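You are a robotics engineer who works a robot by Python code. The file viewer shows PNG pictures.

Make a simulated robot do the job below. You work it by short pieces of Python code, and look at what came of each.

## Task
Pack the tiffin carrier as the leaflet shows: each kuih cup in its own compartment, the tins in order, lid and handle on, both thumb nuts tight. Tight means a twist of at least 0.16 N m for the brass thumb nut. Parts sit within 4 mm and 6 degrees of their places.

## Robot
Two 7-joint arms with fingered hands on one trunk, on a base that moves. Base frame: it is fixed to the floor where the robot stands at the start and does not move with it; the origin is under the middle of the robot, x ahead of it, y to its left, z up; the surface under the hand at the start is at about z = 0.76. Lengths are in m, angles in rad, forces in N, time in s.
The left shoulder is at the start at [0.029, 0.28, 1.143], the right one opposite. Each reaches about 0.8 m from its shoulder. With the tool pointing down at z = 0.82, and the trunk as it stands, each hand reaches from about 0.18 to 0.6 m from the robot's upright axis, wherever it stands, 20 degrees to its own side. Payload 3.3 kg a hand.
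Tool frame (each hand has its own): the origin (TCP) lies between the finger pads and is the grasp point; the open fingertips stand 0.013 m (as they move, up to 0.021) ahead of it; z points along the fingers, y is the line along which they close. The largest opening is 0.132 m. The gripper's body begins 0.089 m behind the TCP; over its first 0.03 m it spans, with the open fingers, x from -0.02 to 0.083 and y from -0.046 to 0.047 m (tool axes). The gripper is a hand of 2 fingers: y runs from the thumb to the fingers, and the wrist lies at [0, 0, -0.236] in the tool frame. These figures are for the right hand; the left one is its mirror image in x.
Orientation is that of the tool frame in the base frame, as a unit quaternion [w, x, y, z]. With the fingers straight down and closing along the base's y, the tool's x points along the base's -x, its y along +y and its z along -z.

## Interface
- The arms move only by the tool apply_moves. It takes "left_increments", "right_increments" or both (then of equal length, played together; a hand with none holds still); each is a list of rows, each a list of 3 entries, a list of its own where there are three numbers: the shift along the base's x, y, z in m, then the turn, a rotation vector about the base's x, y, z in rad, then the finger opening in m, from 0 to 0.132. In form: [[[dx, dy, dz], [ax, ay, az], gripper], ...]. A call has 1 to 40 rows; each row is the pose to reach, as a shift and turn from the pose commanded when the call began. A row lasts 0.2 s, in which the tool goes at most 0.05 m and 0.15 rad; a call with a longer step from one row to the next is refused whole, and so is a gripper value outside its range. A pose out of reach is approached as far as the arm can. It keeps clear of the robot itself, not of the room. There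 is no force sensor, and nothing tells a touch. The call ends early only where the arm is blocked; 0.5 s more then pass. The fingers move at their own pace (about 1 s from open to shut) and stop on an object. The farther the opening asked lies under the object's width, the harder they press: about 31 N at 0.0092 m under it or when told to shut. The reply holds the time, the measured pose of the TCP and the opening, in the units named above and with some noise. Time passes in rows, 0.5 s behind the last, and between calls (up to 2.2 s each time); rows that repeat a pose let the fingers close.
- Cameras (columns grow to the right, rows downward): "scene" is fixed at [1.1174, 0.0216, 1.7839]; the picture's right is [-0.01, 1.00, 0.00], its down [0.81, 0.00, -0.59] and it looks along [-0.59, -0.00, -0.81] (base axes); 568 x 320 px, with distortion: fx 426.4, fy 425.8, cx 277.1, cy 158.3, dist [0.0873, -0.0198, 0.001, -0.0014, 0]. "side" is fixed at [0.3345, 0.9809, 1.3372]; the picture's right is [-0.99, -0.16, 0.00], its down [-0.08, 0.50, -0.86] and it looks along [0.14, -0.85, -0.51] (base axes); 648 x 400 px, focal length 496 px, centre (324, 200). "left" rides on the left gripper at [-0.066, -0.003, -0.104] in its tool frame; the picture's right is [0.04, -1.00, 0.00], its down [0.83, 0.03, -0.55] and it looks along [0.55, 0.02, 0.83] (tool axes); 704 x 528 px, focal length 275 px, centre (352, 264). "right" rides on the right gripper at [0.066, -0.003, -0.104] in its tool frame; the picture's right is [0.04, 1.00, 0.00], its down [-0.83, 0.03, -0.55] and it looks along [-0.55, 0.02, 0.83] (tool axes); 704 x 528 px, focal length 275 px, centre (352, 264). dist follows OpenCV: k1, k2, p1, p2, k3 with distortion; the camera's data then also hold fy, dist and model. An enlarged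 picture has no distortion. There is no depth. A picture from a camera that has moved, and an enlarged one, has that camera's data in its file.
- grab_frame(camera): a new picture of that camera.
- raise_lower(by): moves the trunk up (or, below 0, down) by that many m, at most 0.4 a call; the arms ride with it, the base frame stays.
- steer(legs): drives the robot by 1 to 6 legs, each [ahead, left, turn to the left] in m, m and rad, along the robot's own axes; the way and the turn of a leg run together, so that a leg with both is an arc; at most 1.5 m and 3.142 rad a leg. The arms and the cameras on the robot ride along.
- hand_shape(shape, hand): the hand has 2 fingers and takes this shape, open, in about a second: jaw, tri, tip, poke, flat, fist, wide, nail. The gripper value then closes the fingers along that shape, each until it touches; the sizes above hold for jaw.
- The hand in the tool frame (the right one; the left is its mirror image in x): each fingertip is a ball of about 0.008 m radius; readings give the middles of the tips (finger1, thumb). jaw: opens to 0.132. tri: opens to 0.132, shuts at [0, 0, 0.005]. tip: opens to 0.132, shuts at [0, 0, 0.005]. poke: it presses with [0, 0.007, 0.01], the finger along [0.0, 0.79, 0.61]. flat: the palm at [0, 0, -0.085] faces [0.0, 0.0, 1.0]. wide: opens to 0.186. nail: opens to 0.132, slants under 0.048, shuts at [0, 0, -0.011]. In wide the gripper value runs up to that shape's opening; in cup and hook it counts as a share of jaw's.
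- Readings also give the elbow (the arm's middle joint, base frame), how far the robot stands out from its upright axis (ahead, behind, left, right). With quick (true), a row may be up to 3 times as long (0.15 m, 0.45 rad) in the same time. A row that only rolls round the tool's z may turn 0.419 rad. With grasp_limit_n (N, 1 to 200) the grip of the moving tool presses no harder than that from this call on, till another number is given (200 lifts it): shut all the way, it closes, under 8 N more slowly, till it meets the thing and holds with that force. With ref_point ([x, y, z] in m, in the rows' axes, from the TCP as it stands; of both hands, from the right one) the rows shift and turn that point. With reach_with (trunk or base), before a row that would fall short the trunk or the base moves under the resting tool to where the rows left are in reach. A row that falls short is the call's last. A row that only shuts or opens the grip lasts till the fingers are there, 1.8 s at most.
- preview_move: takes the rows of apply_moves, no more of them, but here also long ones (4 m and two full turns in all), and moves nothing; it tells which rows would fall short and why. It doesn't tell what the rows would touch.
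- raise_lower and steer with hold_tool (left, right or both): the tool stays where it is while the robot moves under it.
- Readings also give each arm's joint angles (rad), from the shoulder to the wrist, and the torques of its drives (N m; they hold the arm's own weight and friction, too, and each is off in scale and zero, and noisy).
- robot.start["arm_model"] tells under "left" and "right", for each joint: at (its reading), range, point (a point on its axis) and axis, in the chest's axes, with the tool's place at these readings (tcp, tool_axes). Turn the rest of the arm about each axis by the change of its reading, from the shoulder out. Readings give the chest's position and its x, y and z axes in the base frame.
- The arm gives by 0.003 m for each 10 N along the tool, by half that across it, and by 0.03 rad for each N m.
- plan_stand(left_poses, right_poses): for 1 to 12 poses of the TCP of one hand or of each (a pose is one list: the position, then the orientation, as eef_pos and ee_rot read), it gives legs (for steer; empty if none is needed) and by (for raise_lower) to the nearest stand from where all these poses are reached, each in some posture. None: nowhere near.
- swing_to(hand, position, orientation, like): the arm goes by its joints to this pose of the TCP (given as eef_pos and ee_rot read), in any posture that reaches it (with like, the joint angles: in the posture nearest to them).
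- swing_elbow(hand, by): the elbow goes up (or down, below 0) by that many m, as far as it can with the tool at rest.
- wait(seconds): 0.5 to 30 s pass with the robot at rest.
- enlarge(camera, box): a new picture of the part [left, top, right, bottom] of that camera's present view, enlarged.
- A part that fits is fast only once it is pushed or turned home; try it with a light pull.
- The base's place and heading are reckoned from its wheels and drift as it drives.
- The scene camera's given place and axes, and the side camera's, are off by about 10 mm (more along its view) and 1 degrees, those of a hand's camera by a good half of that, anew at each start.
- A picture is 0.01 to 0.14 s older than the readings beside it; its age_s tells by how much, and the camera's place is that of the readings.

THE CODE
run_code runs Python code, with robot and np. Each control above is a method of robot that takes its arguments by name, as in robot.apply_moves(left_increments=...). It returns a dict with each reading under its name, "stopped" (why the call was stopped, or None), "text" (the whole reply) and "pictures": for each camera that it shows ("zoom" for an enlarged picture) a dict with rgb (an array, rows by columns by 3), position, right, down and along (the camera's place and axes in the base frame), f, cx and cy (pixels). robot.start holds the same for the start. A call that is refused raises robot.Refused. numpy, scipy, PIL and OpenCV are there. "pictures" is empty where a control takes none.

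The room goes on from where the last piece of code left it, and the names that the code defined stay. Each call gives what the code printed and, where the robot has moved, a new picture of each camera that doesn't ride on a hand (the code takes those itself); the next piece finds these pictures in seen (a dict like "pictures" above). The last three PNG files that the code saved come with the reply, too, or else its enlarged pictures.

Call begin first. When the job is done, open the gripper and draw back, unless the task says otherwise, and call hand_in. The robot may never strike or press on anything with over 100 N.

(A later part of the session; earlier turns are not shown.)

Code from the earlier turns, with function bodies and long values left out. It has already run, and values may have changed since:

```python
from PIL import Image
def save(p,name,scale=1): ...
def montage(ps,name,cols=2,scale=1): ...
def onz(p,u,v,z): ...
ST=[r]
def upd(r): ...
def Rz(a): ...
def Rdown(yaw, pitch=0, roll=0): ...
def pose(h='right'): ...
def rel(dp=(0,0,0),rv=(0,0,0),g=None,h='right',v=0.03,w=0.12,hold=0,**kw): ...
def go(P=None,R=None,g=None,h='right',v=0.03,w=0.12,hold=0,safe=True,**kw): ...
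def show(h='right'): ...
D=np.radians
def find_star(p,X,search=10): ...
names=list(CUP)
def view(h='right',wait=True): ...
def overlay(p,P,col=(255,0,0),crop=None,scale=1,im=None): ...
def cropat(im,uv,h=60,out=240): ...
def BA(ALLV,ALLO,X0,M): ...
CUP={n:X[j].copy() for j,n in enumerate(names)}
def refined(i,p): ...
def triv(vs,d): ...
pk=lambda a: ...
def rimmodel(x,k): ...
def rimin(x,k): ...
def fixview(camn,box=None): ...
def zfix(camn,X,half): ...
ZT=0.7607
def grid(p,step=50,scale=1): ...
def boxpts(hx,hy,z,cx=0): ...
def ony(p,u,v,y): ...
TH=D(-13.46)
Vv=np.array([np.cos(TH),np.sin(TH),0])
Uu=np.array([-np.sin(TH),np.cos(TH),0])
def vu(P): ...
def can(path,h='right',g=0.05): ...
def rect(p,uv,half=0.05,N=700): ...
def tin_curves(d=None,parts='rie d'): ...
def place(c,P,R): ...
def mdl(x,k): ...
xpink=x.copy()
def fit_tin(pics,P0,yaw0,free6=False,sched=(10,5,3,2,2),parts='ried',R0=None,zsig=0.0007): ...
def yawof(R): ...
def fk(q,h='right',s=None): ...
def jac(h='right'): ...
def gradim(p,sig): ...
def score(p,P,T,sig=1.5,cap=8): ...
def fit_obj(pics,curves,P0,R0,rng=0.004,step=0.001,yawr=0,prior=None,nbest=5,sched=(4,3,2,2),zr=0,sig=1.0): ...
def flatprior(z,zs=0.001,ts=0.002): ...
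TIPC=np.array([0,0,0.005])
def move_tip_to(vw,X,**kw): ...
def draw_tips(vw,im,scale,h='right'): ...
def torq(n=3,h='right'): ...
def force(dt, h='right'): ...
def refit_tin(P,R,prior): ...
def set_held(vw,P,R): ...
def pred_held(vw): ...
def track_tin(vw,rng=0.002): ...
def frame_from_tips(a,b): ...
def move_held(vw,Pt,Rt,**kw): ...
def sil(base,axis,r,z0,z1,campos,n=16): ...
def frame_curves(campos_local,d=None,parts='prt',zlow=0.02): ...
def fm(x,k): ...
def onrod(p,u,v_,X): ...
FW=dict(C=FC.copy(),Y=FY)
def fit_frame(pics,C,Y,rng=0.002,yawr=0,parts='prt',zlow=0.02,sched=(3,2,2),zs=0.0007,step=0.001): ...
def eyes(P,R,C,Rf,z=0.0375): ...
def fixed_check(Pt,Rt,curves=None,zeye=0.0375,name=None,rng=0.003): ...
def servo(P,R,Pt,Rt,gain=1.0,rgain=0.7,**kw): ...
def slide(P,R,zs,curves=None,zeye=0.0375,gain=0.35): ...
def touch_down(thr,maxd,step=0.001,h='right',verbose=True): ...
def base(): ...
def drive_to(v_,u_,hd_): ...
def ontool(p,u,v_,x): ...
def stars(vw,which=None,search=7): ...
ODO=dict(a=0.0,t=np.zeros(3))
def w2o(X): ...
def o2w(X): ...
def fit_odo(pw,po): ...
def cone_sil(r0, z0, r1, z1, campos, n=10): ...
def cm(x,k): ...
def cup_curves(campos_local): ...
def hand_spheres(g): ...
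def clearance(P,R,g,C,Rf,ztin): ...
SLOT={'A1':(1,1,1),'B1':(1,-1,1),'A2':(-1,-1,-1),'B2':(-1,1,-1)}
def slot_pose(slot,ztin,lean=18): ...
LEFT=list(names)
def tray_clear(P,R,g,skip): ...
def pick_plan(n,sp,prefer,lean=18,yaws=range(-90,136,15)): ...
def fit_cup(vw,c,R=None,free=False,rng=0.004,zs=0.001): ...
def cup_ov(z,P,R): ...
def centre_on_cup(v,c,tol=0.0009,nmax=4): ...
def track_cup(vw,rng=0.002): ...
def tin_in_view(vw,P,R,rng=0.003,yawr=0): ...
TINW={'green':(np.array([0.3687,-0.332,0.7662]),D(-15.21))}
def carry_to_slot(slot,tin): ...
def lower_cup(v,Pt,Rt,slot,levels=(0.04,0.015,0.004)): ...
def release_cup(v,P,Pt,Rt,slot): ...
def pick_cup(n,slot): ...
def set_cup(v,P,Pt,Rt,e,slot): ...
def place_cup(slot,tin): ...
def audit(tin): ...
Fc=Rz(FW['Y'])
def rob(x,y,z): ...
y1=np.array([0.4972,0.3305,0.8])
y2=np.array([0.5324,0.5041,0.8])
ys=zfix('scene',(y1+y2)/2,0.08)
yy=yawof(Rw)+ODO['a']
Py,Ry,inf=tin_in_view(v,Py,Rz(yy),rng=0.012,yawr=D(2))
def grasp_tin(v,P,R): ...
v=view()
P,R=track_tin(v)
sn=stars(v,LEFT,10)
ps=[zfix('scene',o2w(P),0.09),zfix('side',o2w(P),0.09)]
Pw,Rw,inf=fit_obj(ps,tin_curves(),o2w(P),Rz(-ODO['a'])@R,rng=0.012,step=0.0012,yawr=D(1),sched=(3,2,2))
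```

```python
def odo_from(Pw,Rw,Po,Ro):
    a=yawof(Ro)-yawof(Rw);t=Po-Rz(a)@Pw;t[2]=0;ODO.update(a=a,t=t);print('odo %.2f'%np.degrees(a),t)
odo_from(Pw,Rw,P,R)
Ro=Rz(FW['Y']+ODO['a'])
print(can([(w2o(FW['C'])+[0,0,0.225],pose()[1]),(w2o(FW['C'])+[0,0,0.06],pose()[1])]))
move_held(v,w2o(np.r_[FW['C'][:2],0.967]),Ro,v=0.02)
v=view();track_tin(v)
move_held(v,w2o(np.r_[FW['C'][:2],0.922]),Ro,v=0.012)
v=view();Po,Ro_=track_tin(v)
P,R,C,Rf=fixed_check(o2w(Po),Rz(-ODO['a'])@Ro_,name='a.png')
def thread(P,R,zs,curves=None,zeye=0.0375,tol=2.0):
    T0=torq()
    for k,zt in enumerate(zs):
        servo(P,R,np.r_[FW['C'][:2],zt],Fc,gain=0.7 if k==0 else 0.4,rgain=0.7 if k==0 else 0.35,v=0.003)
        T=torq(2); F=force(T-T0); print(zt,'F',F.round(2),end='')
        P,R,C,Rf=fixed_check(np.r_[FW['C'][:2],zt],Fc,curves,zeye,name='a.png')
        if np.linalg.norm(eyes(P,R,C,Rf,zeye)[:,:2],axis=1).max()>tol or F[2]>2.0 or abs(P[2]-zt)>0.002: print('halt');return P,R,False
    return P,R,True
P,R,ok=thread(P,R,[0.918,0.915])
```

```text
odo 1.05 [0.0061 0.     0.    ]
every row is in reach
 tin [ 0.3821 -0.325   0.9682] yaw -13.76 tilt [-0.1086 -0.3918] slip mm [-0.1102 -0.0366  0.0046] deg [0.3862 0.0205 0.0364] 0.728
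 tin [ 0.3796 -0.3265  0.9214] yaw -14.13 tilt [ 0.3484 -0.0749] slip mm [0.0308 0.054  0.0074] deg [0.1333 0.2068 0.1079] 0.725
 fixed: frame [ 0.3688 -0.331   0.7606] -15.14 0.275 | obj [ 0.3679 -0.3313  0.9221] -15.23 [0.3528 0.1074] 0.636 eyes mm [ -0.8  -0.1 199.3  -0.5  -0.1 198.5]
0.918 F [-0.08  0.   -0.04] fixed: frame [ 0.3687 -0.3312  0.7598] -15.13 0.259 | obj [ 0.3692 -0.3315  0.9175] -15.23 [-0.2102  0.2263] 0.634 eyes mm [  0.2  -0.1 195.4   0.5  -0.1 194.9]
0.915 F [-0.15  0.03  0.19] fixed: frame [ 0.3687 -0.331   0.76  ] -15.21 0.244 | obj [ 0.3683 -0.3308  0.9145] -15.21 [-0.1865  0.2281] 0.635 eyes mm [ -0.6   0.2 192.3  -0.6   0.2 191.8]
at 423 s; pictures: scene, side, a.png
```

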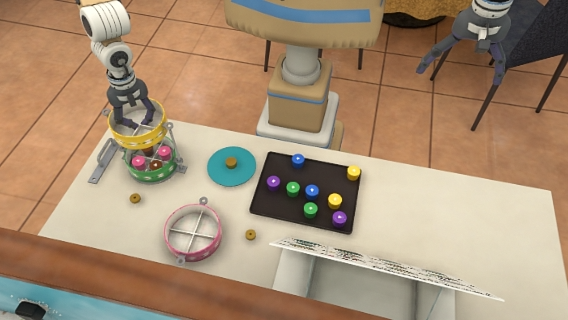

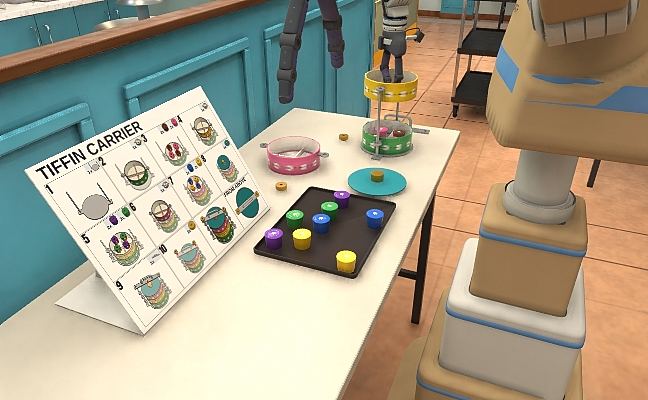

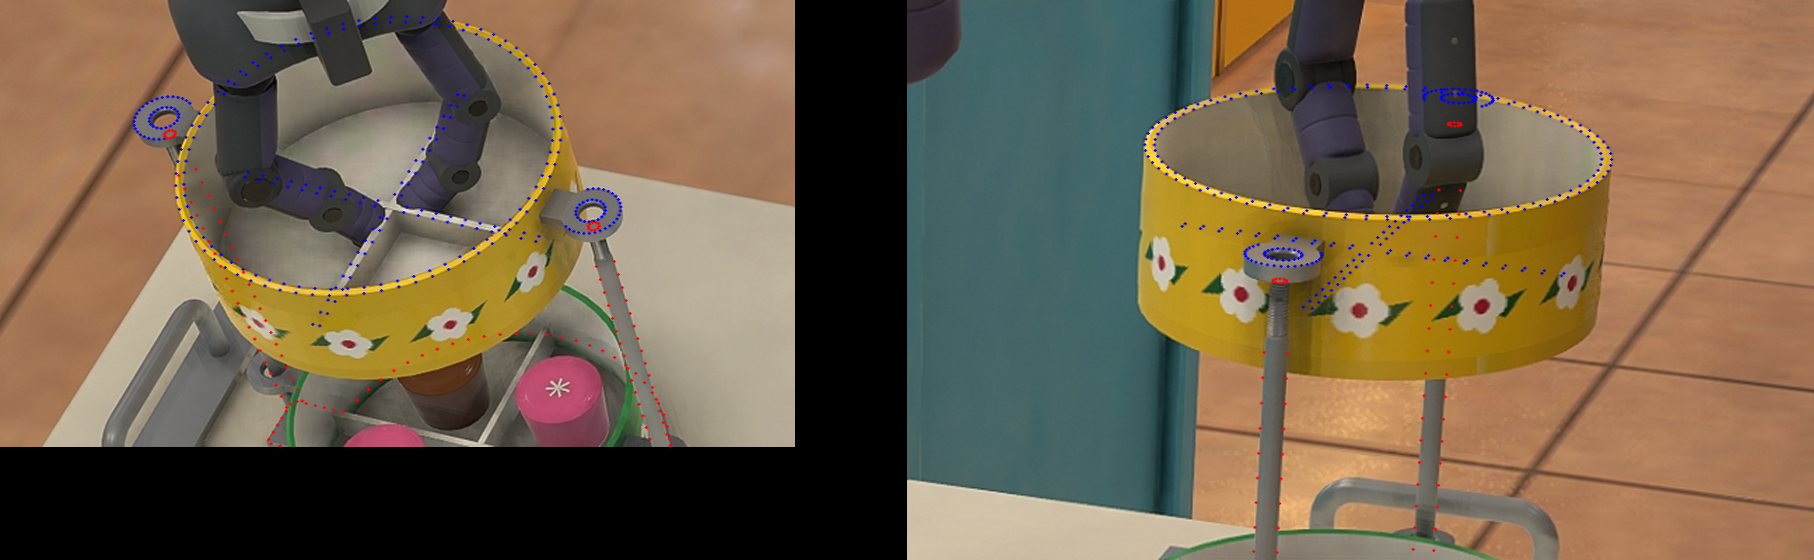

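```python
P,R,ok=thread(P,R,[0.911,0.904,0.897,0.889])
if ok: P,R=slide(P,R,[0.875,0.860,0.845,0.830,0.818])
```

```text
0.911 F [ 0.05 -0.07 -0.31] fixed: frame [ 0.3687 -0.3311  0.7608] -15.17 0.237 | obj [ 0.3677 -0.3308  0.9122] -15.20 [-0.1251 -0.2695] 0.632 eyes mm [ -1.1  -0.1 188.4  -1.   -0.1 189.3]
0.904 F [ 0.06 -0.03 -0.36] fixed: frame [ 0.3687 -0.331   0.761 ] -15.20 0.233 | obj [ 0.3686 -0.3305  0.9027] -15.20 [-0.1454 -0.2493] 0.612 eyes mm [ -0.3   0.5 178.9  -0.4   0.5 179.5]
0.897 F [ 0.08 -0.04 -0.17] fixed: frame [ 0.3687 -0.3311  0.7609] -15.20 0.236 | obj [ 0.3697 -0.3319  0.8967] -15.24 [-0.1144 -0.2686] 0.605 eyes mm [  1.1  -0.7 172.9   1.2  -0.7 173.6]
0.889 F [ 0.14  0.13 -0.4 ] fixed: frame [ 0.3691 -0.3313  0.7609] -14.95 0.23 | obj [ 0.3684 -0.3321  0.8896] -15.26 [0.2947 0.4089] 0.603 eyes mm [ -0.8  -0.6 167.    0.1  -0.6 165.5]
0.8750 dF [ 0.02  0.09 -0.  ] fixed: frame [ 0.3691 -0.3312  0.7609] -15.15 0.237 | obj [ 0.3688 -0.3319  0.8738] -15.19 [-0.1463  0.3967] 0.592 eyes mm [  0.2  -0.4 151.1   0.3  -0.4 149.9]
0.8600 dF [0.05 0.03 0.01] fixed: frame [ 0.3686 -0.3307  0.7607] -15.28 0.278 | obj [ 0.3691 -0.3306  0.8607] -15.24 [-0.1447  0.3944] 0.598 eyes mm [  0.3   0.9 138.4   0.2   0.9 136.8]
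0.8450 dF [0.01 0.09 0.24] fixed: frame [ 0.3688 -0.3311  0.7609] -15.11 0.325 | obj [ 0.369  -0.3307  0.8458] -14.86 [-0.0674 -0.014 ] 0.594 eyes mm [  0.4   0.5 122.4  -0.4   0.5 122.4]
0.8300 dF [ 0.06 -0.07  0.23] fixed: frame [ 0.3689 -0.3312  0.7608] -15.11 0.367 | obj [ 0.3689 -0.3308  0.8293] -14.84 [-0.0893 -0.0301] 0.579 eyes mm [  0.3   0.3 105.9  -0.6   0.3 106.1]
0.8180 dF [-0.06  0.16  0.06] fixed: frame [ 0.3689 -0.331   0.7607] -15.11 0.362 | obj [ 0.369  -0.3307  0.8189] -14.81 [-0.0763 -0.0291] 0.584 eyes mm [ 0.4  0.4 95.8 -0.5  0.4 95.7]
at 445 s; pictures: scene, side, a.png
```

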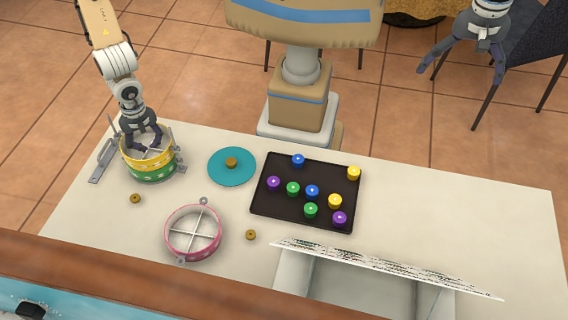

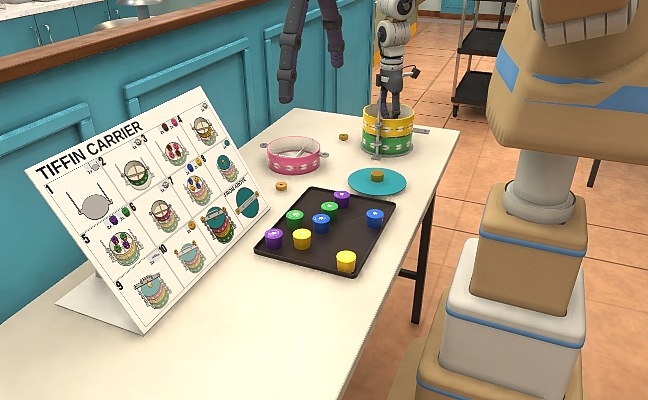

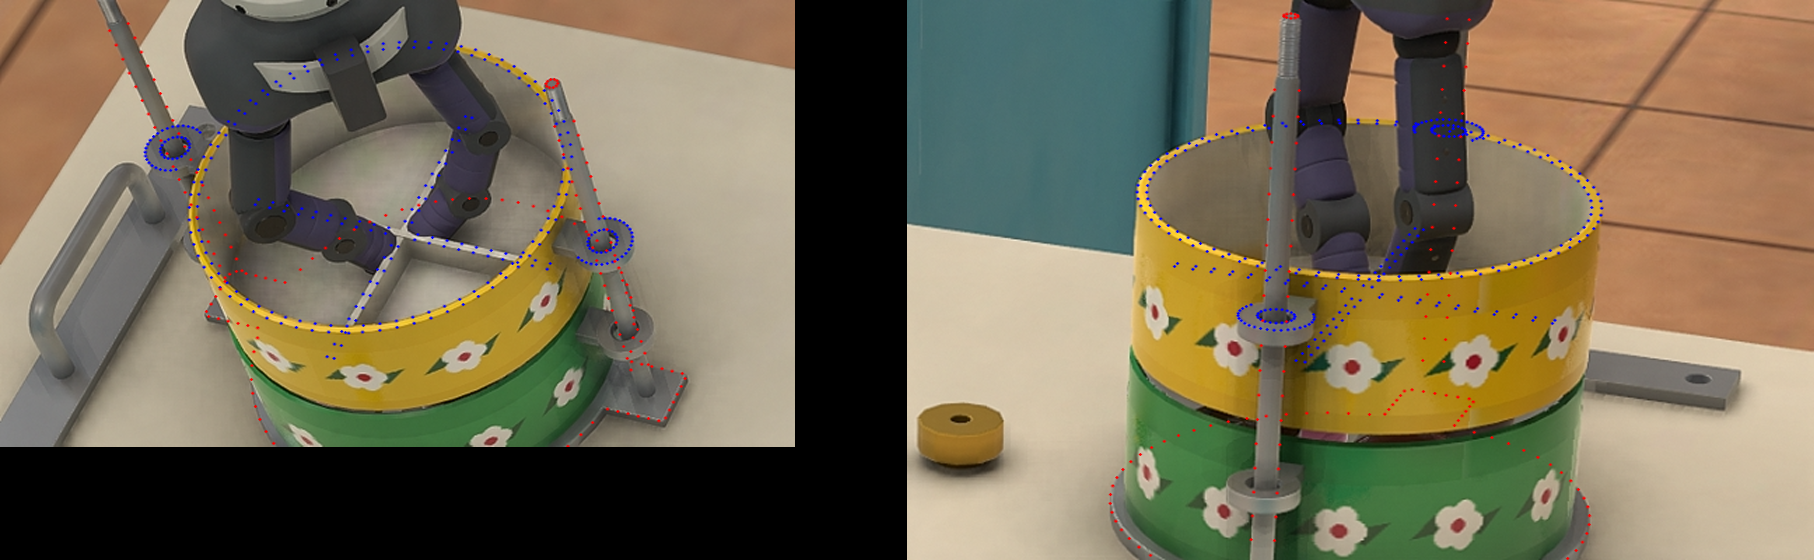

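```python
def finish_tin(name,zexp):
    ok=touch_down(1.8,0.008)
    P,R,C,Rf=fixed_check(np.r_[FW['C'][:2],zexp],Fc)
    if ok and abs(P[2]-zexp)<0.0015:
        rel(g=0.024,hold=3); rel([0,0,0.03],v=0.01)
        go(np.r_[pose()[0][:2],0.99],v=0.025)
        P,R,C,Rf=fixed_check(np.r_[FW['C'][:2],zexp],Fc,name='a.png'); TINW[name]=(P.copy(),yawof(R)); show()
    else: print('NOT released')
finish_tin('yellow',0.8142)
```

```text
down 0.0010 z 0.8348 F [ 0.04  0.04 -0.09]
  down 0.0020 z 0.8335 F [-0.04  0.05  0.05]
  down 0.0030 z 0.8324 F [ 0.05  0.07 -0.03]
  down 0.0040 z 0.8324 F [ 0.04  0.04 -0.16]
  down 0.0050 z 0.8310 F [ 0.02  0.08 -0.26]
  down 0.0060 z 0.8306 F [0.61 0.39 2.38]
 fixed: frame [ 0.3689 -0.3311  0.7607] -15.09 0.379 | obj [ 0.3686 -0.3312  0.814 ] -14.83 [ 0.0432 -0.0386] 0.589 eyes mm [ 0.1 -0.2 90.7 -0.7 -0.2 90.8]
 fixed: frame [ 0.3689 -0.3311  0.7608] -15.11 0.407 | obj [ 0.3695 -0.3321  0.8141] -15.07 [0.0225 0.0309] 0.746 eyes mm [ 0.9 -0.8 90.8  0.8 -0.8 90.7]
right t 459.2 p [ 0.3788 -0.3254  0.9909] yaw 30.85 z [-0.0003 -0.0063 -1.    ] g 0.0243 q [2.023, 0.764, -2.126, 1.742, -1.285, 0.26, 0.164]
at 459 s; pictures: scene, side, a.png
```

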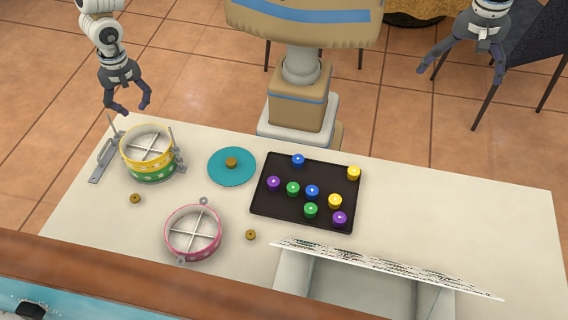

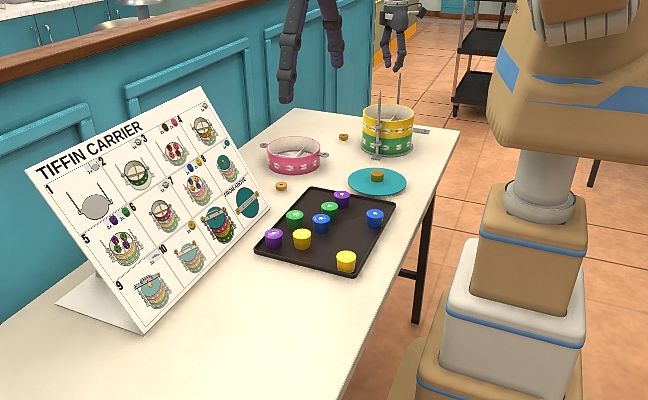

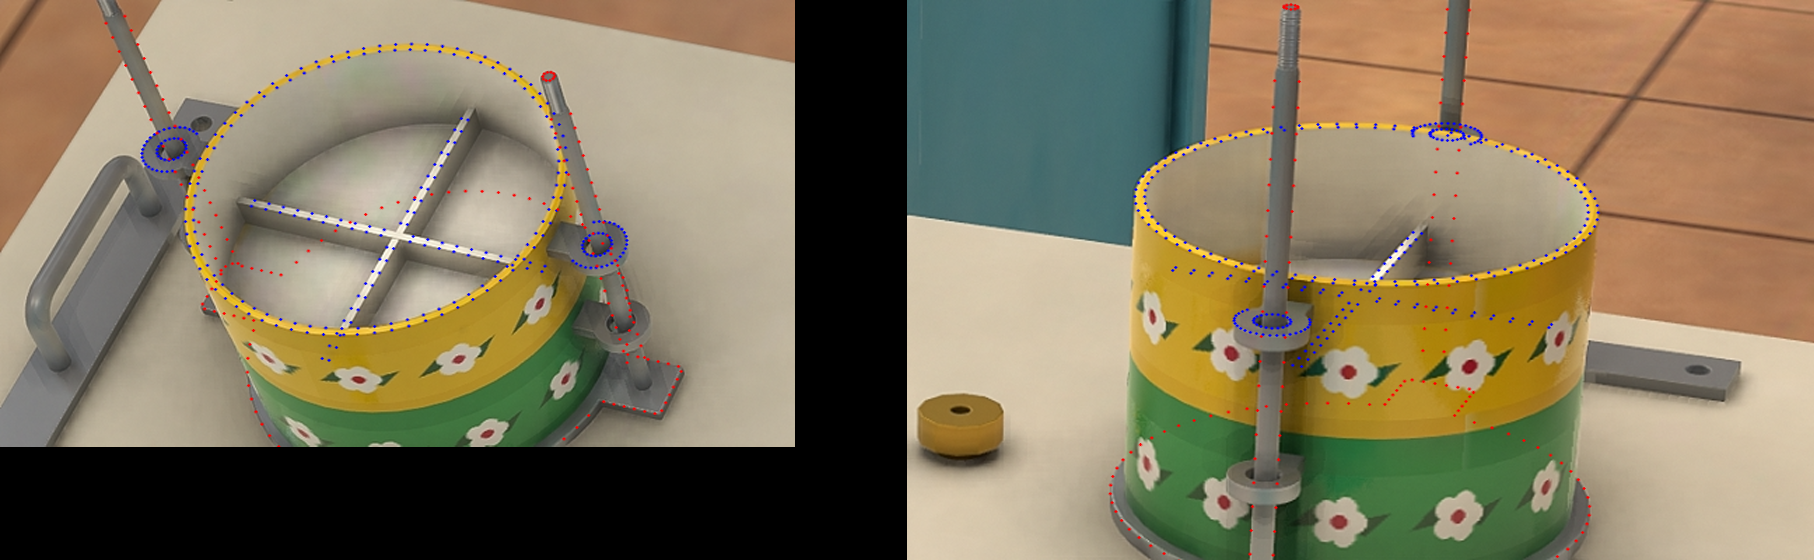

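```python
def drive_w(v_,u_,hdw):
    t=w2o(v_*Vv+u_*Uu);a=vu(t);return drive_to(a[0],a[1],hdw+ODO['a'])
def register():
    go(w2o([0.44,0.07,0.93]),Rdown(D(0)),g=0.09)
    v=view();sn=stars(v,LEFT,9)
    good=[n for n in sn if np.linalg.norm(sn[n]-w2o(CUP[n]))<0.008]
    print({k:((x-w2o(CUP[k]))*1000).round(1)[:2] for k,x in sn.items()});return v,sn
def stars(vw,which=None,search=7):
    out={}
    for n in (which or names):
        o=find_star(vw,w2o(CUP[n]),search)
        if o is not None: out[n]=onz(vw,*(o[0]+0.5),CUP[n][2])
    return out
go(rob(0.38,-0.28,1.03),Rdown(TH))
drive_w(0.085,0.335,TH)
v,sn=register(); save(v,'a.png')
```

```text
base v,u [0.0835 0.3439] hd -12.95
{'purple1': array([0.4, 1.9]), 'green1': array([0.4, 1.8]), 'blue1': array([0.5, 1.5]), 'green2': array([0.4, 1.8]), 'blue2': array([0.5, 1.9]), 'purple2': array([0.6, 1.7]), 'yellow2': array([ -5.4, -11.5]), 'yellow1': array([0.5, 1.3])}
at 466 s; pictures: scene, side, a.png
```

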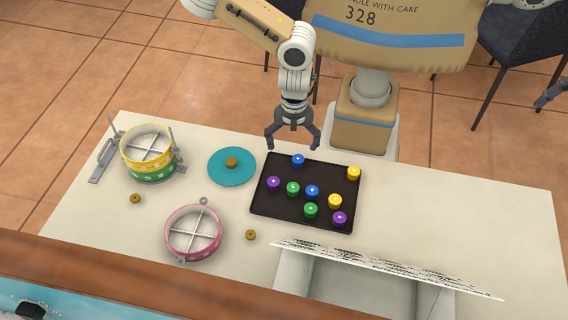

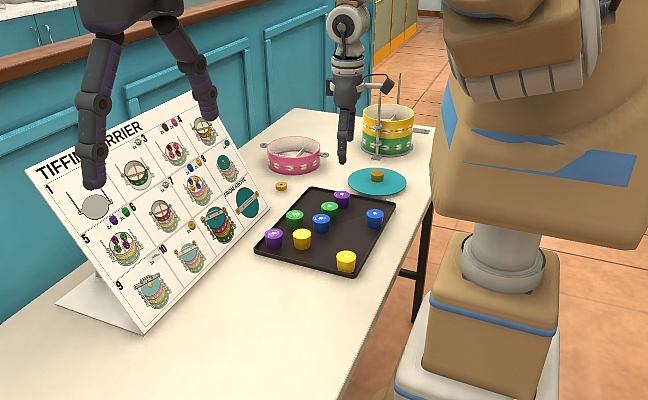

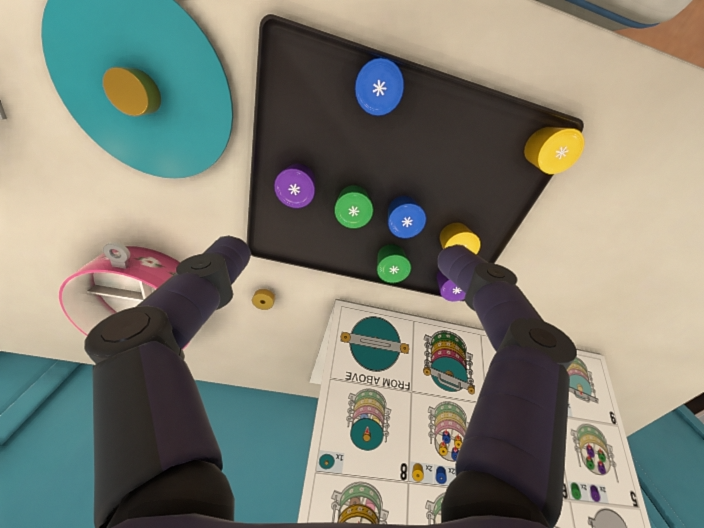

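```python
good=[n for n in sn if np.linalg.norm(sn[n]-w2o(CUP[n]))<0.006]
fit_odo([CUP[n] for n in good],[sn[n] for n in good])
for s in SLOT:
    cup,P,R,C,Rf=slot_pose(s,TINW['yellow'][0][2]);hi=np.r_[P[:2],0.992]
    print(s,can([([0.45,-0.08,0.99],R),(hi,R),(P,R),(hi-[0,0,0.007],R)])[:200])
pick_cup('purple2','A1'); place_cup('A1','yellow')
```

```text
odo 1.0830208701642543 [0.0067 0.0015 0.    ] res 0.0003555904557557832
A1 every row is in reach
B1 every row is in reach
A2 every row is in reach
B2 right hand would fall short: row 2 (row 2: joint 3, 5 at its end (1 is at the shoulder); short by 0.011 m and 0.0 rad; another posture of the arm reaches the last pose; with reach_with the robot looks
purple2 yaw 30 clear 0.0222
 cup seen [0.4 0.6 0.3] 0.808
 tips rel cup [ 0.5  0.6 21.6] 1
 width 0.0311
 cup [0.5677 0.2044 0.8038] tilt [-0.7 -0.8] moved in hand mm [-0.7  0.6 -0.1] 0.796 0.8
 cup [ 0.4156 -0.3051  0.9649] tilt [-1.5 -0.4] moved in hand mm [-0.4 -0.4 -0. ] 0.896 0.96
 tin [ 0.3833 -0.3233  0.8139] -13.96 {'n': 205, 'med': 0.1549085373669231, 'inl': 0.975609756097561, 'tot': 312, 'score': 0.613} vs expected [ 0.9  0.3 -0.2]
 cup [ 0.4164 -0.3006  0.8592] tilt [-1.5 -0.6] moved in hand mm [-0.2  0.1  0.1] 0.848 0.82
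  level 0.04 err mm [ 0.5  4.  41.7] tin score 0.573 clear [0.0181 0.0161]
 cup [ 0.4147 -0.3051  0.8328] tilt [-1.6 -0.6] moved in hand mm [-0. -0. -0.] 0.876 0.82
  level 0.015 err mm [-0.   0.4 15.3] tin score 0.562 clear [0.0216 0.0091]
 cup [ 0.4158 -0.3033  0.8206] tilt [-1.5 -0.5] moved in hand mm [-0.1 -0.   0.1] 0.871 0.89
  level 0.004 err mm [0.4 1.3 3.8] tin score 0.557 clear [0.0206 0.0039]
   touch 4 [-1.  -0.6 -1.4] tilt [-0.8 -0.5] F [-1.  -0.   2.5]
 placed err mm [-1.1 -0.8 -1.3] tilt [-0.7 -0.5] 0.843
at 502 s; pictures: scene, side, a.png, b.png
```

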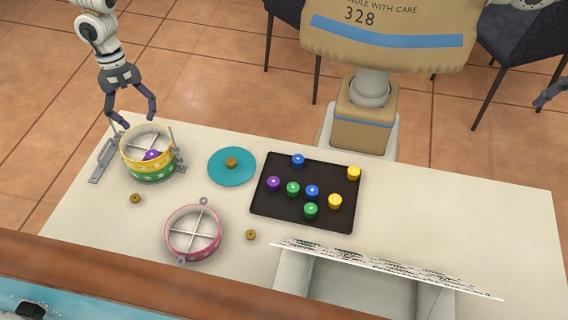

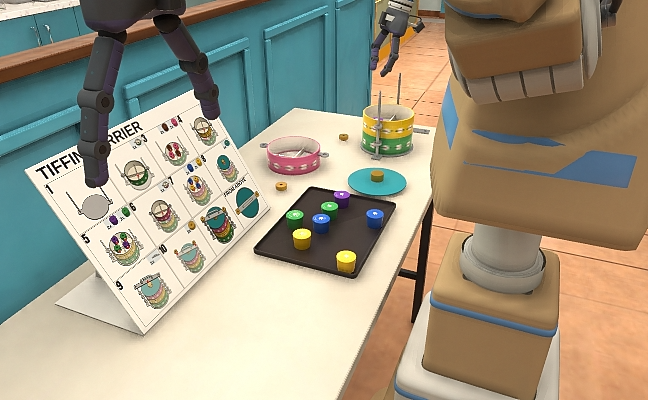

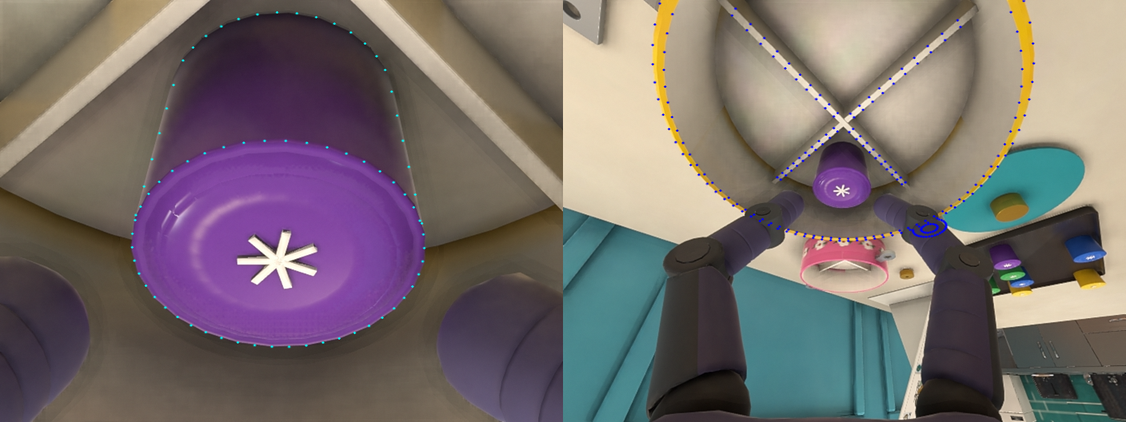

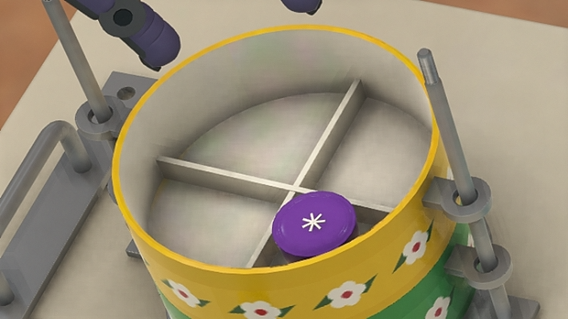

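```python
pick_cup('green2','B1'); place_cup('B1','yellow')
pick_cup('purple1','A2'); place_cup('A2','yellow')
```

```text
green2 yaw -45 clear 0.0101
 cup seen [ 0.8 -0.5 -0.7] 0.823
 tips rel cup [-0.3 -0.5 20.6] 0
 width 0.03
 cup [0.5438 0.1279 0.8051] tilt [-0.8  0.3] moved in hand mm [-0.6 -0.7 -0.6] 0.803 0.92
 cup [ 0.4052 -0.3543  0.9698] tilt [-1.2  0.4] moved in hand mm [-0.4  0.1 -0.2] 0.906 0.95
 tin [ 0.382  -0.3255  0.8141] -13.99 {'n': 204, 'med': 0.16767734358062583, 'inl': 0.9705882352941176, 'tot': 312, 'score': 0.592} vs expected [-0.3 -1.9  0. ]
 cup [ 0.3997 -0.3582  0.8573] tilt [-0.5  1. ] moved in hand mm [-0.3  0.2  0.3] 0.885 0.92
  level 0.04 err mm [-1.2 -1.1 39.9] tin score 0.59 clear [0.021 0.016]
 cup [ 0.4005 -0.3573  0.8322] tilt [-0.5  1. ] moved in hand mm [-0.1 -0.   0.1] 0.888 0.91
  level 0.015 err mm [-0.9  1.2 14.8] tin score 0.586 clear [0.0235 0.0095]
 cup [ 0.4019 -0.3576  0.8219] tilt [-0.4  0.7] moved in hand mm [-0. -0.  0.] 0.88 0.88
  level 0.004 err mm [ 0.3 -0.4  4.2] tin score 0.56 clear [0.0219 0.0051]
   touch 3 [ 0.1 -0.7 -1.1] tilt [-0.5  0.5] F [0.1 0.1 1.5]
 placed err mm [ 0.4 -0.5 -1.1] tilt [-0.4  0.5] 0.783
purple1 yaw 45 clear 0.0198
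 cup seen [ 0.1 -0.3 -0.7] 1.0
 tips rel cup [ 0.1  0.2 20.6] 1
 width 0.0305
 cup [0.4577 0.0282 0.8045] tilt [-0.   0.1] moved in hand mm [ 0.1  0.7 -0.9] 0.973 0.95
 cup [ 0.3507 -0.3391  0.9686] tilt [-0.5 -0.2] moved in hand mm [-0.2  0.1  0. ] 0.902 0.93
 tin [ 0.3809 -0.3246  0.8132] -14.26 {'n': 252, 'med': 0.3137994436104477, 'inl': 0.873015873015873, 'tot': 312, 'score': 0.628} vs expected [-1.5 -1.  -0.9]
 cup [ 0.349  -0.3443  0.857 ] tilt [-1.7 -1.4] moved in hand mm [-1.   0.2  0.1] 0.898 0.83
  level 0.04 err mm [-0.1 -0.9 38.7] tin score 0.722 clear [0.0192 0.0144]
 cup [ 0.3482 -0.3441  0.8339] tilt [-0.7 -0.1] moved in hand mm [ 0.8 -0.3 -0.1] 0.96 0.96
  level 0.015 err mm [-0.5 -0.6 16.1] tin score 0.66 clear [0.0199 0.0081]
 cup [ 0.3482 -0.3444  0.8224] tilt [-0.8 -0. ] moved in hand mm [ 0.2 -0.1 -0.2] 0.947 0.92
  level 0.004 err mm [-0.5 -0.9  5.1] tin score 0.616 clear [0.0198 0.0036]
   touch 3 [-0.6  0.1 -0.7] tilt [-0.2 -0.2] F [0.4 0.  2. ]
 placed err mm [-0.8  0.2 -0.5] tilt [ 0.  -0.4] 0.886
at 581 s; pictures: scene, side, a.png, b.png
```

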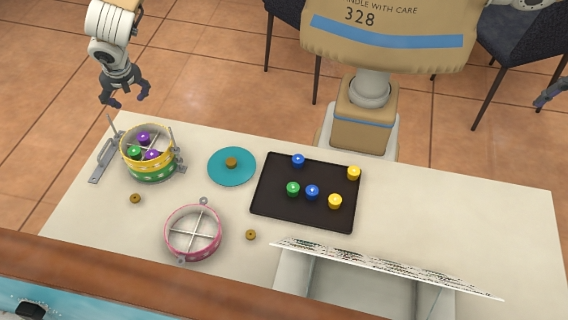

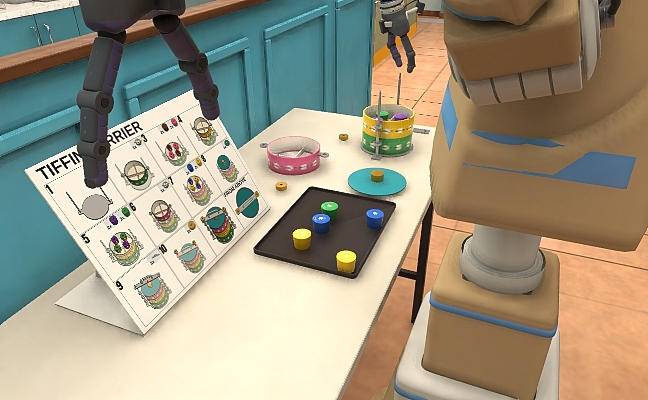

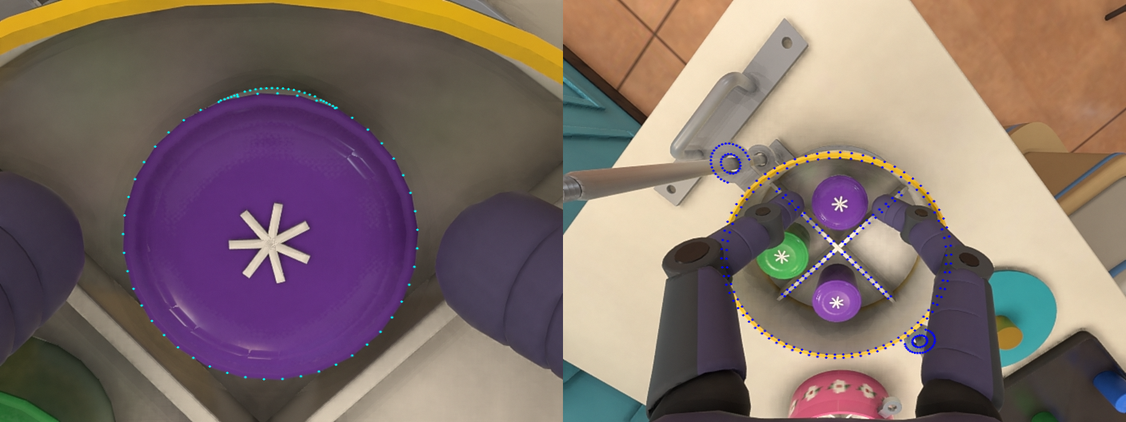

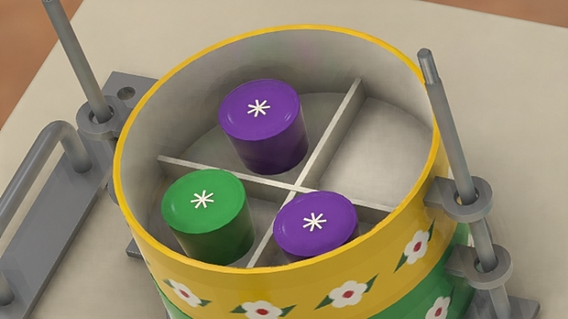

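```python
go(w2o([0.45,-0.08,1.0]),Rdown(0))
drive_w(0.085,0.275,TH)
cup,P,R,C,Rf=slot_pose('B2',TINW['yellow'][0][2]);hi=np.r_[P[:2],0.992]
print(can([([0.45,-0.08,0.99],R),(hi,R),(P,R),(hi-[0,0,0.007],R)])[:200])
pick_cup('green1','B2'); place_cup('B2','yellow'); audit('yellow')
```

```text
base v,u [0.0876 0.2765] hd -12.55
every row is in reach
green1 yaw -60 clear 0.0140
 cup seen [-0.1 -0.7 -0.1] 0.997
 tips rel cup [ 0.3  0.5 21.9] 1
 width 0.0293
 cup [0.4774 0.0817 0.8031] tilt [-0.1 -0.1] moved in hand mm [-0.   0.4 -0.4] 0.907 0.82
 cup [ 0.3649 -0.2906  0.966 ] tilt [ 0.3 -0.6] moved in hand mm [-0.3 -0.  -0.1] 0.876 0.75
 tin [ 0.3819 -0.3236  0.8141] -13.83 {'n': 248, 'med': 0.3579460463660014, 'inl': 0.8669354838709677, 'tot': 312, 'score': 0.605} vs expected [-0.5 -0.   0. ]
 cup [ 0.3615 -0.2925  0.8567] tilt [ 0.1 -0.4] moved in hand mm [-0.1 -0.   0.1] 0.915 0.77
  level 0.04 err mm [-1.2 -0.7 40. ] tin score 0.723 clear [0.0216 0.0165]
 cup [ 0.3625 -0.2908  0.8321] tilt [ 0.1 -0.5] moved in hand mm [ 0.1  0.  -0.2] 0.892 0.85
  level 0.015 err mm [ 0.1  1.6 14.7] tin score 0.668 clear [0.0199 0.0079]
 cup [ 0.3628 -0.2904  0.8201] tilt [-0.  -0.5] moved in hand mm [-0.   0.  -0.1] 0.909 0.88
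  level 0.004 err mm [-0.1  1.4  3.3] tin score 0.645 clear [0.0201 0.0035]
   touch 4 [-0.3  0.1 -1.2] tilt [0.  0.2] F [ 0.5 -0.   1.4]
 placed err mm [-0.3 -0.  -0.8] tilt [-0.1  0.2] 0.897
A1 err mm [-1.5 -1.2] rgb [117.   63.  146.5]
B1 err mm [ 0.1 -0.2] rgb [ 67.  149.   74.5]
A2 err mm [-0.5  0. ] rgb [113.5  60.5 143. ]
B2 err mm [-0.3  0.1] rgb [ 63.5 149.5  73. ]
 fixed: frame [ 0.3689 -0.3311  0.7607] -15.12 0.407 | obj [ 0.3691 -0.3318  0.814 ] -14.99 [0.0233 0.0137] 0.737 eyes mm [ 0.6 -0.6 90.9  0.2 -0.6 90.8]
at 626 s; pictures: scene, side, a.png, b.png, c.png
```

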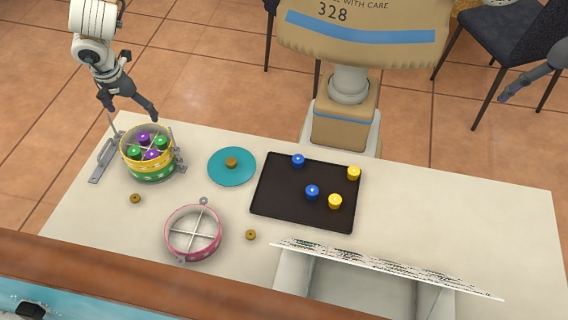

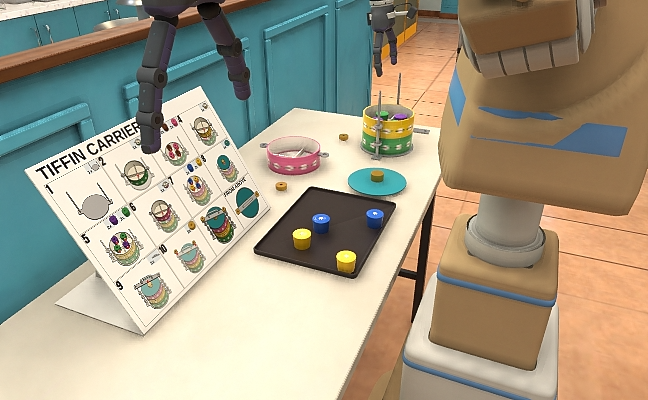

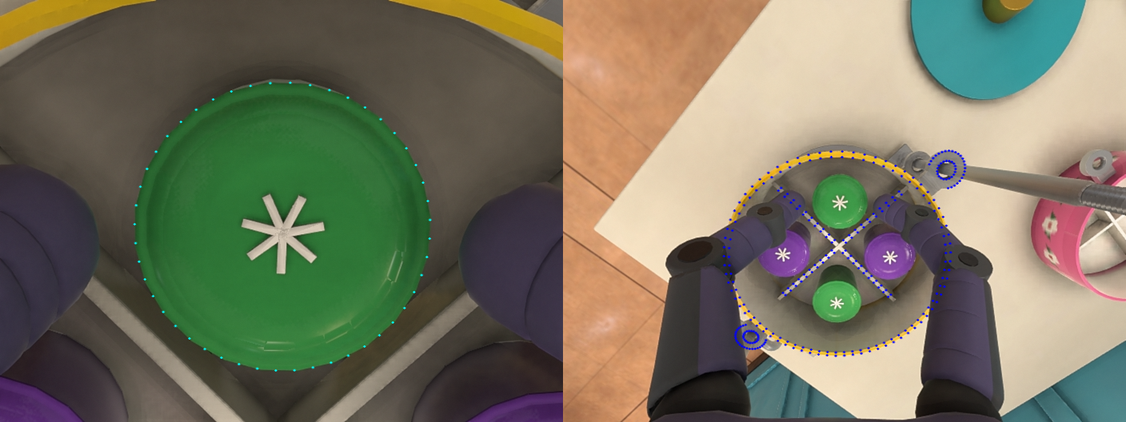

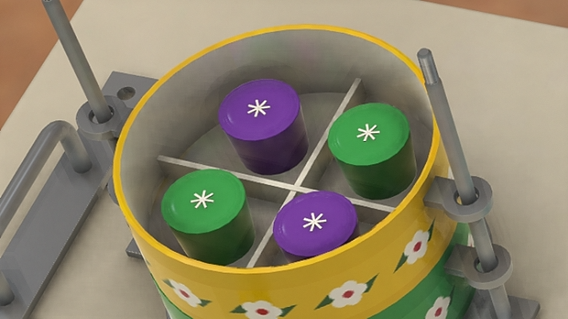

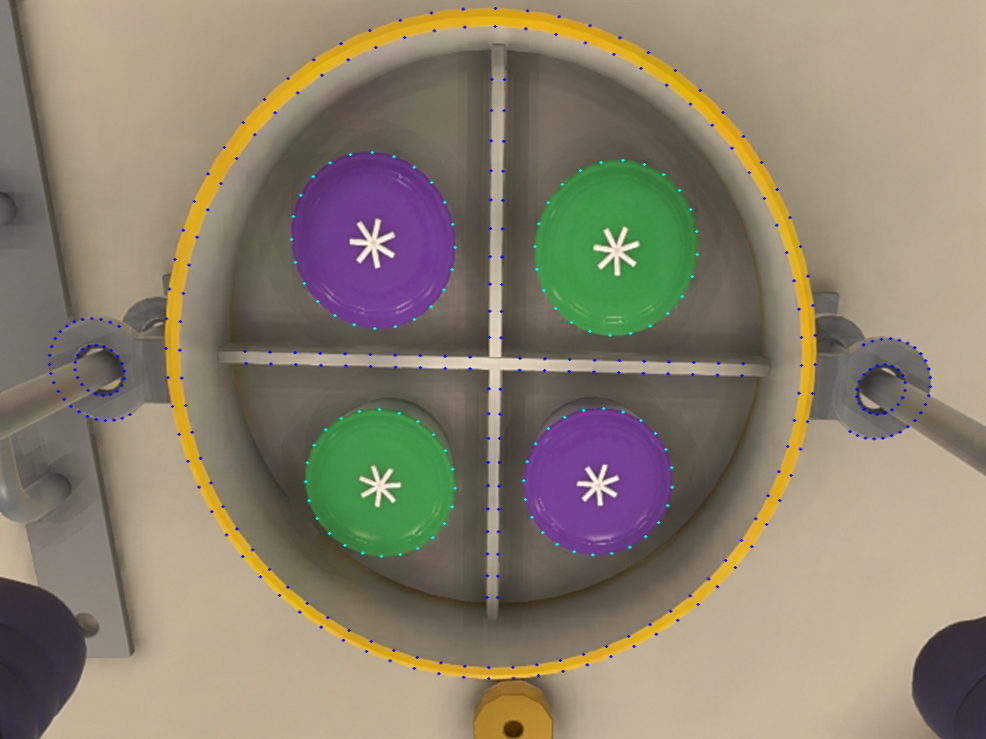

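```python
TINW['yellow']=(np.array([0.3691,-0.3318,0.814]),D(-15.0))
go(rob(0.38,-0.28,1.06),Rdown(TH),g=0.028)
drive_w(0.10,0.21,TH); upd(robot.raise_lower(by=-0.06))
Pp=w2o(np.r_[xpink[:2],ZT]);yp=xpink[2]+ODO['a']
Rh=Rdown(yp-D(135),D(7)); print(np.degrees(yawof(Rh)))
print(can([(np.r_[Pp[:2]-[0.03,0],0.93],Rh),(Pp+[0.008,0,0.01],Rh),(Pp+[0,0,0.1],Rh)]))
go(np.r_[Pp[:2]-[0.02,0],0.92],Rh)
v=view();Pp,Rp,inf=tin_in_view(v,Pp,Rz(yp),rng=0.008,yawr=D(1));print(Pp,np.degrees(yawof(Rp)),inf,(Pp-w2o(np.r_[xpink[:2],ZT]))*1000)
Image.fromarray(overlay(v,place(tin_curves(),Pp,Rp)[0],(0,0,255),scale=1.4)).save('a.png');show()
print(can([(Pp+[0,0,0.045],Rh),(Pp+[0.008,0,0.01],Rh),(Pp+[0,0,0.1],Rh)]))
```

```text
base v,u [0.1042 0.2136] hd -12.61
-55.594994334717754
every row is in reach
[ 0.6167 -0.1714  0.7606] 79.55087193087886 {'n': 296, 'med': 0.18684604283638828, 'inl': 0.956081081081081, 'tot': 312, 'score': 0.903} [ 1.2299 -0.2762 -0.1255]
right t 633.6 p [ 0.5964 -0.171   0.9201] yaw -55.30 z [ 0.0651 -0.0995 -0.9929] g 0.0286 q [1.887, 0.225, -2.15, 1.124, -1.23, 0.353, 1.639]
every row is in reach
at 634 s; pictures: scene, side, a.png
```

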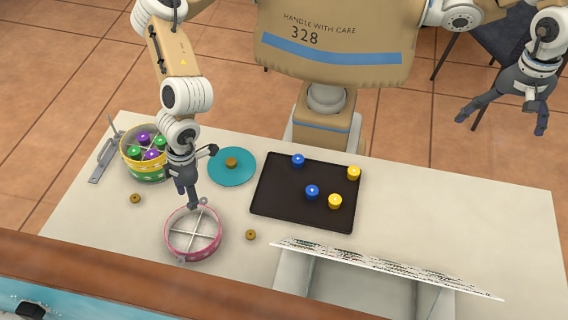

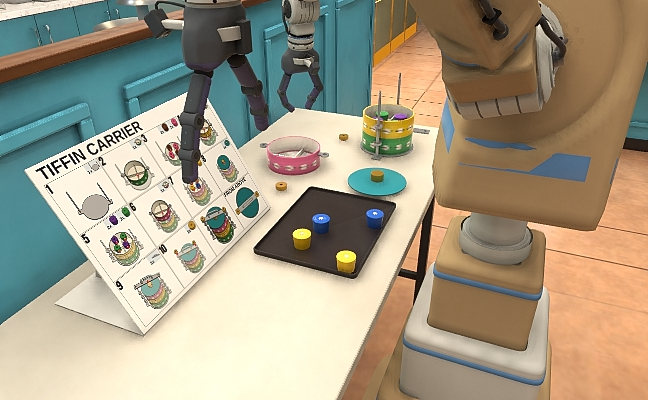

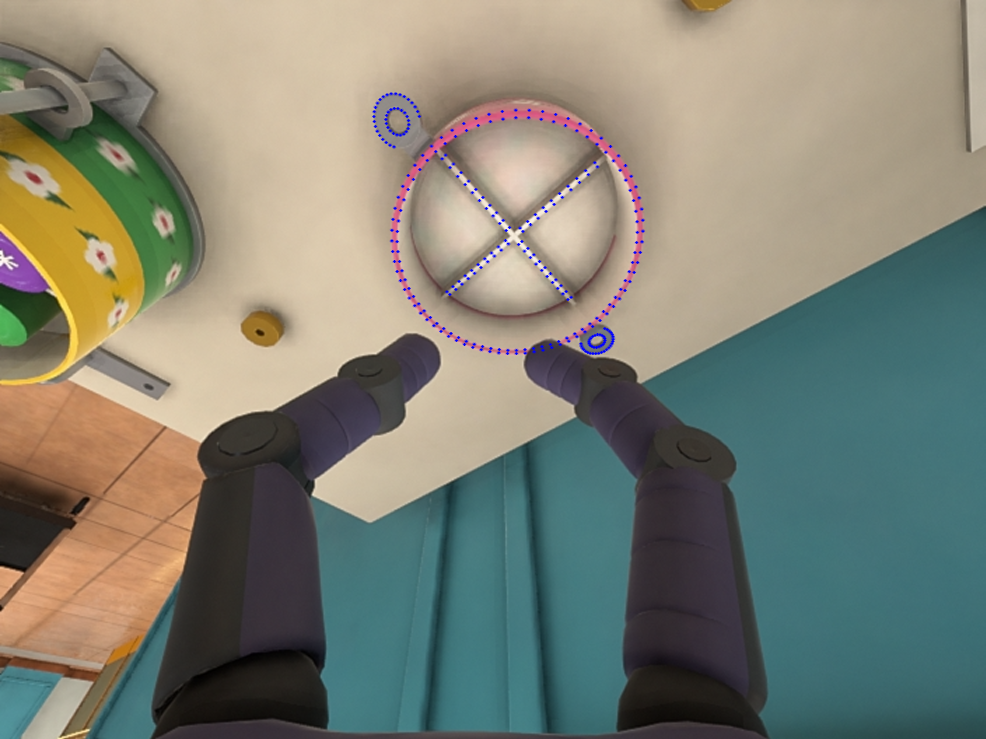

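```python
Rp=Rp@Rz(-np.pi)   # same tin by symmetry; keeps the usual hand-to-tin angle
v,P,R=grasp_tin(v,Pp,Rp)
```

```text
e [  0.2  -0.1 -17.3] yaw err -0.17 0.765
 e [ 0.5 -1.4 -5. ] yaw err 0.28 0.786
 e [-0.1  0.2 -1. ] yaw err 0.29 0.762
 touch [0.0006 0.0006 0.0138] [-0.143  -0.023   1.8692]
 width 0.009 [[0.0012, 0.0113, 0.0037], [-0.0008, -0.0106, 0.0043]]
[-0.0003 -0.      0.0131] [-0.0076  0.2653 -0.1903]
 tin [ 0.617  -0.1731  0.7699] yaw -101.03 tilt [0.675  1.0145] slip mm [-0.0705  0.2297 -0.0749] deg [-0.487  -0.9174 -0.1353] 0.681
 tin [ 0.6171 -0.1731  0.7699] yaw -101.04 tilt [0.6869 1.0265] slip mm [-0.0073 -0.0052  0.0005] deg [-0.013  -0.0173 -0.0108] 0.691
[ 0.     -0.0003  0.013 ] [ 0.1162 -0.113  -2.2936] 0.0078
at 661 s; pictures: scene, side, a.png
```

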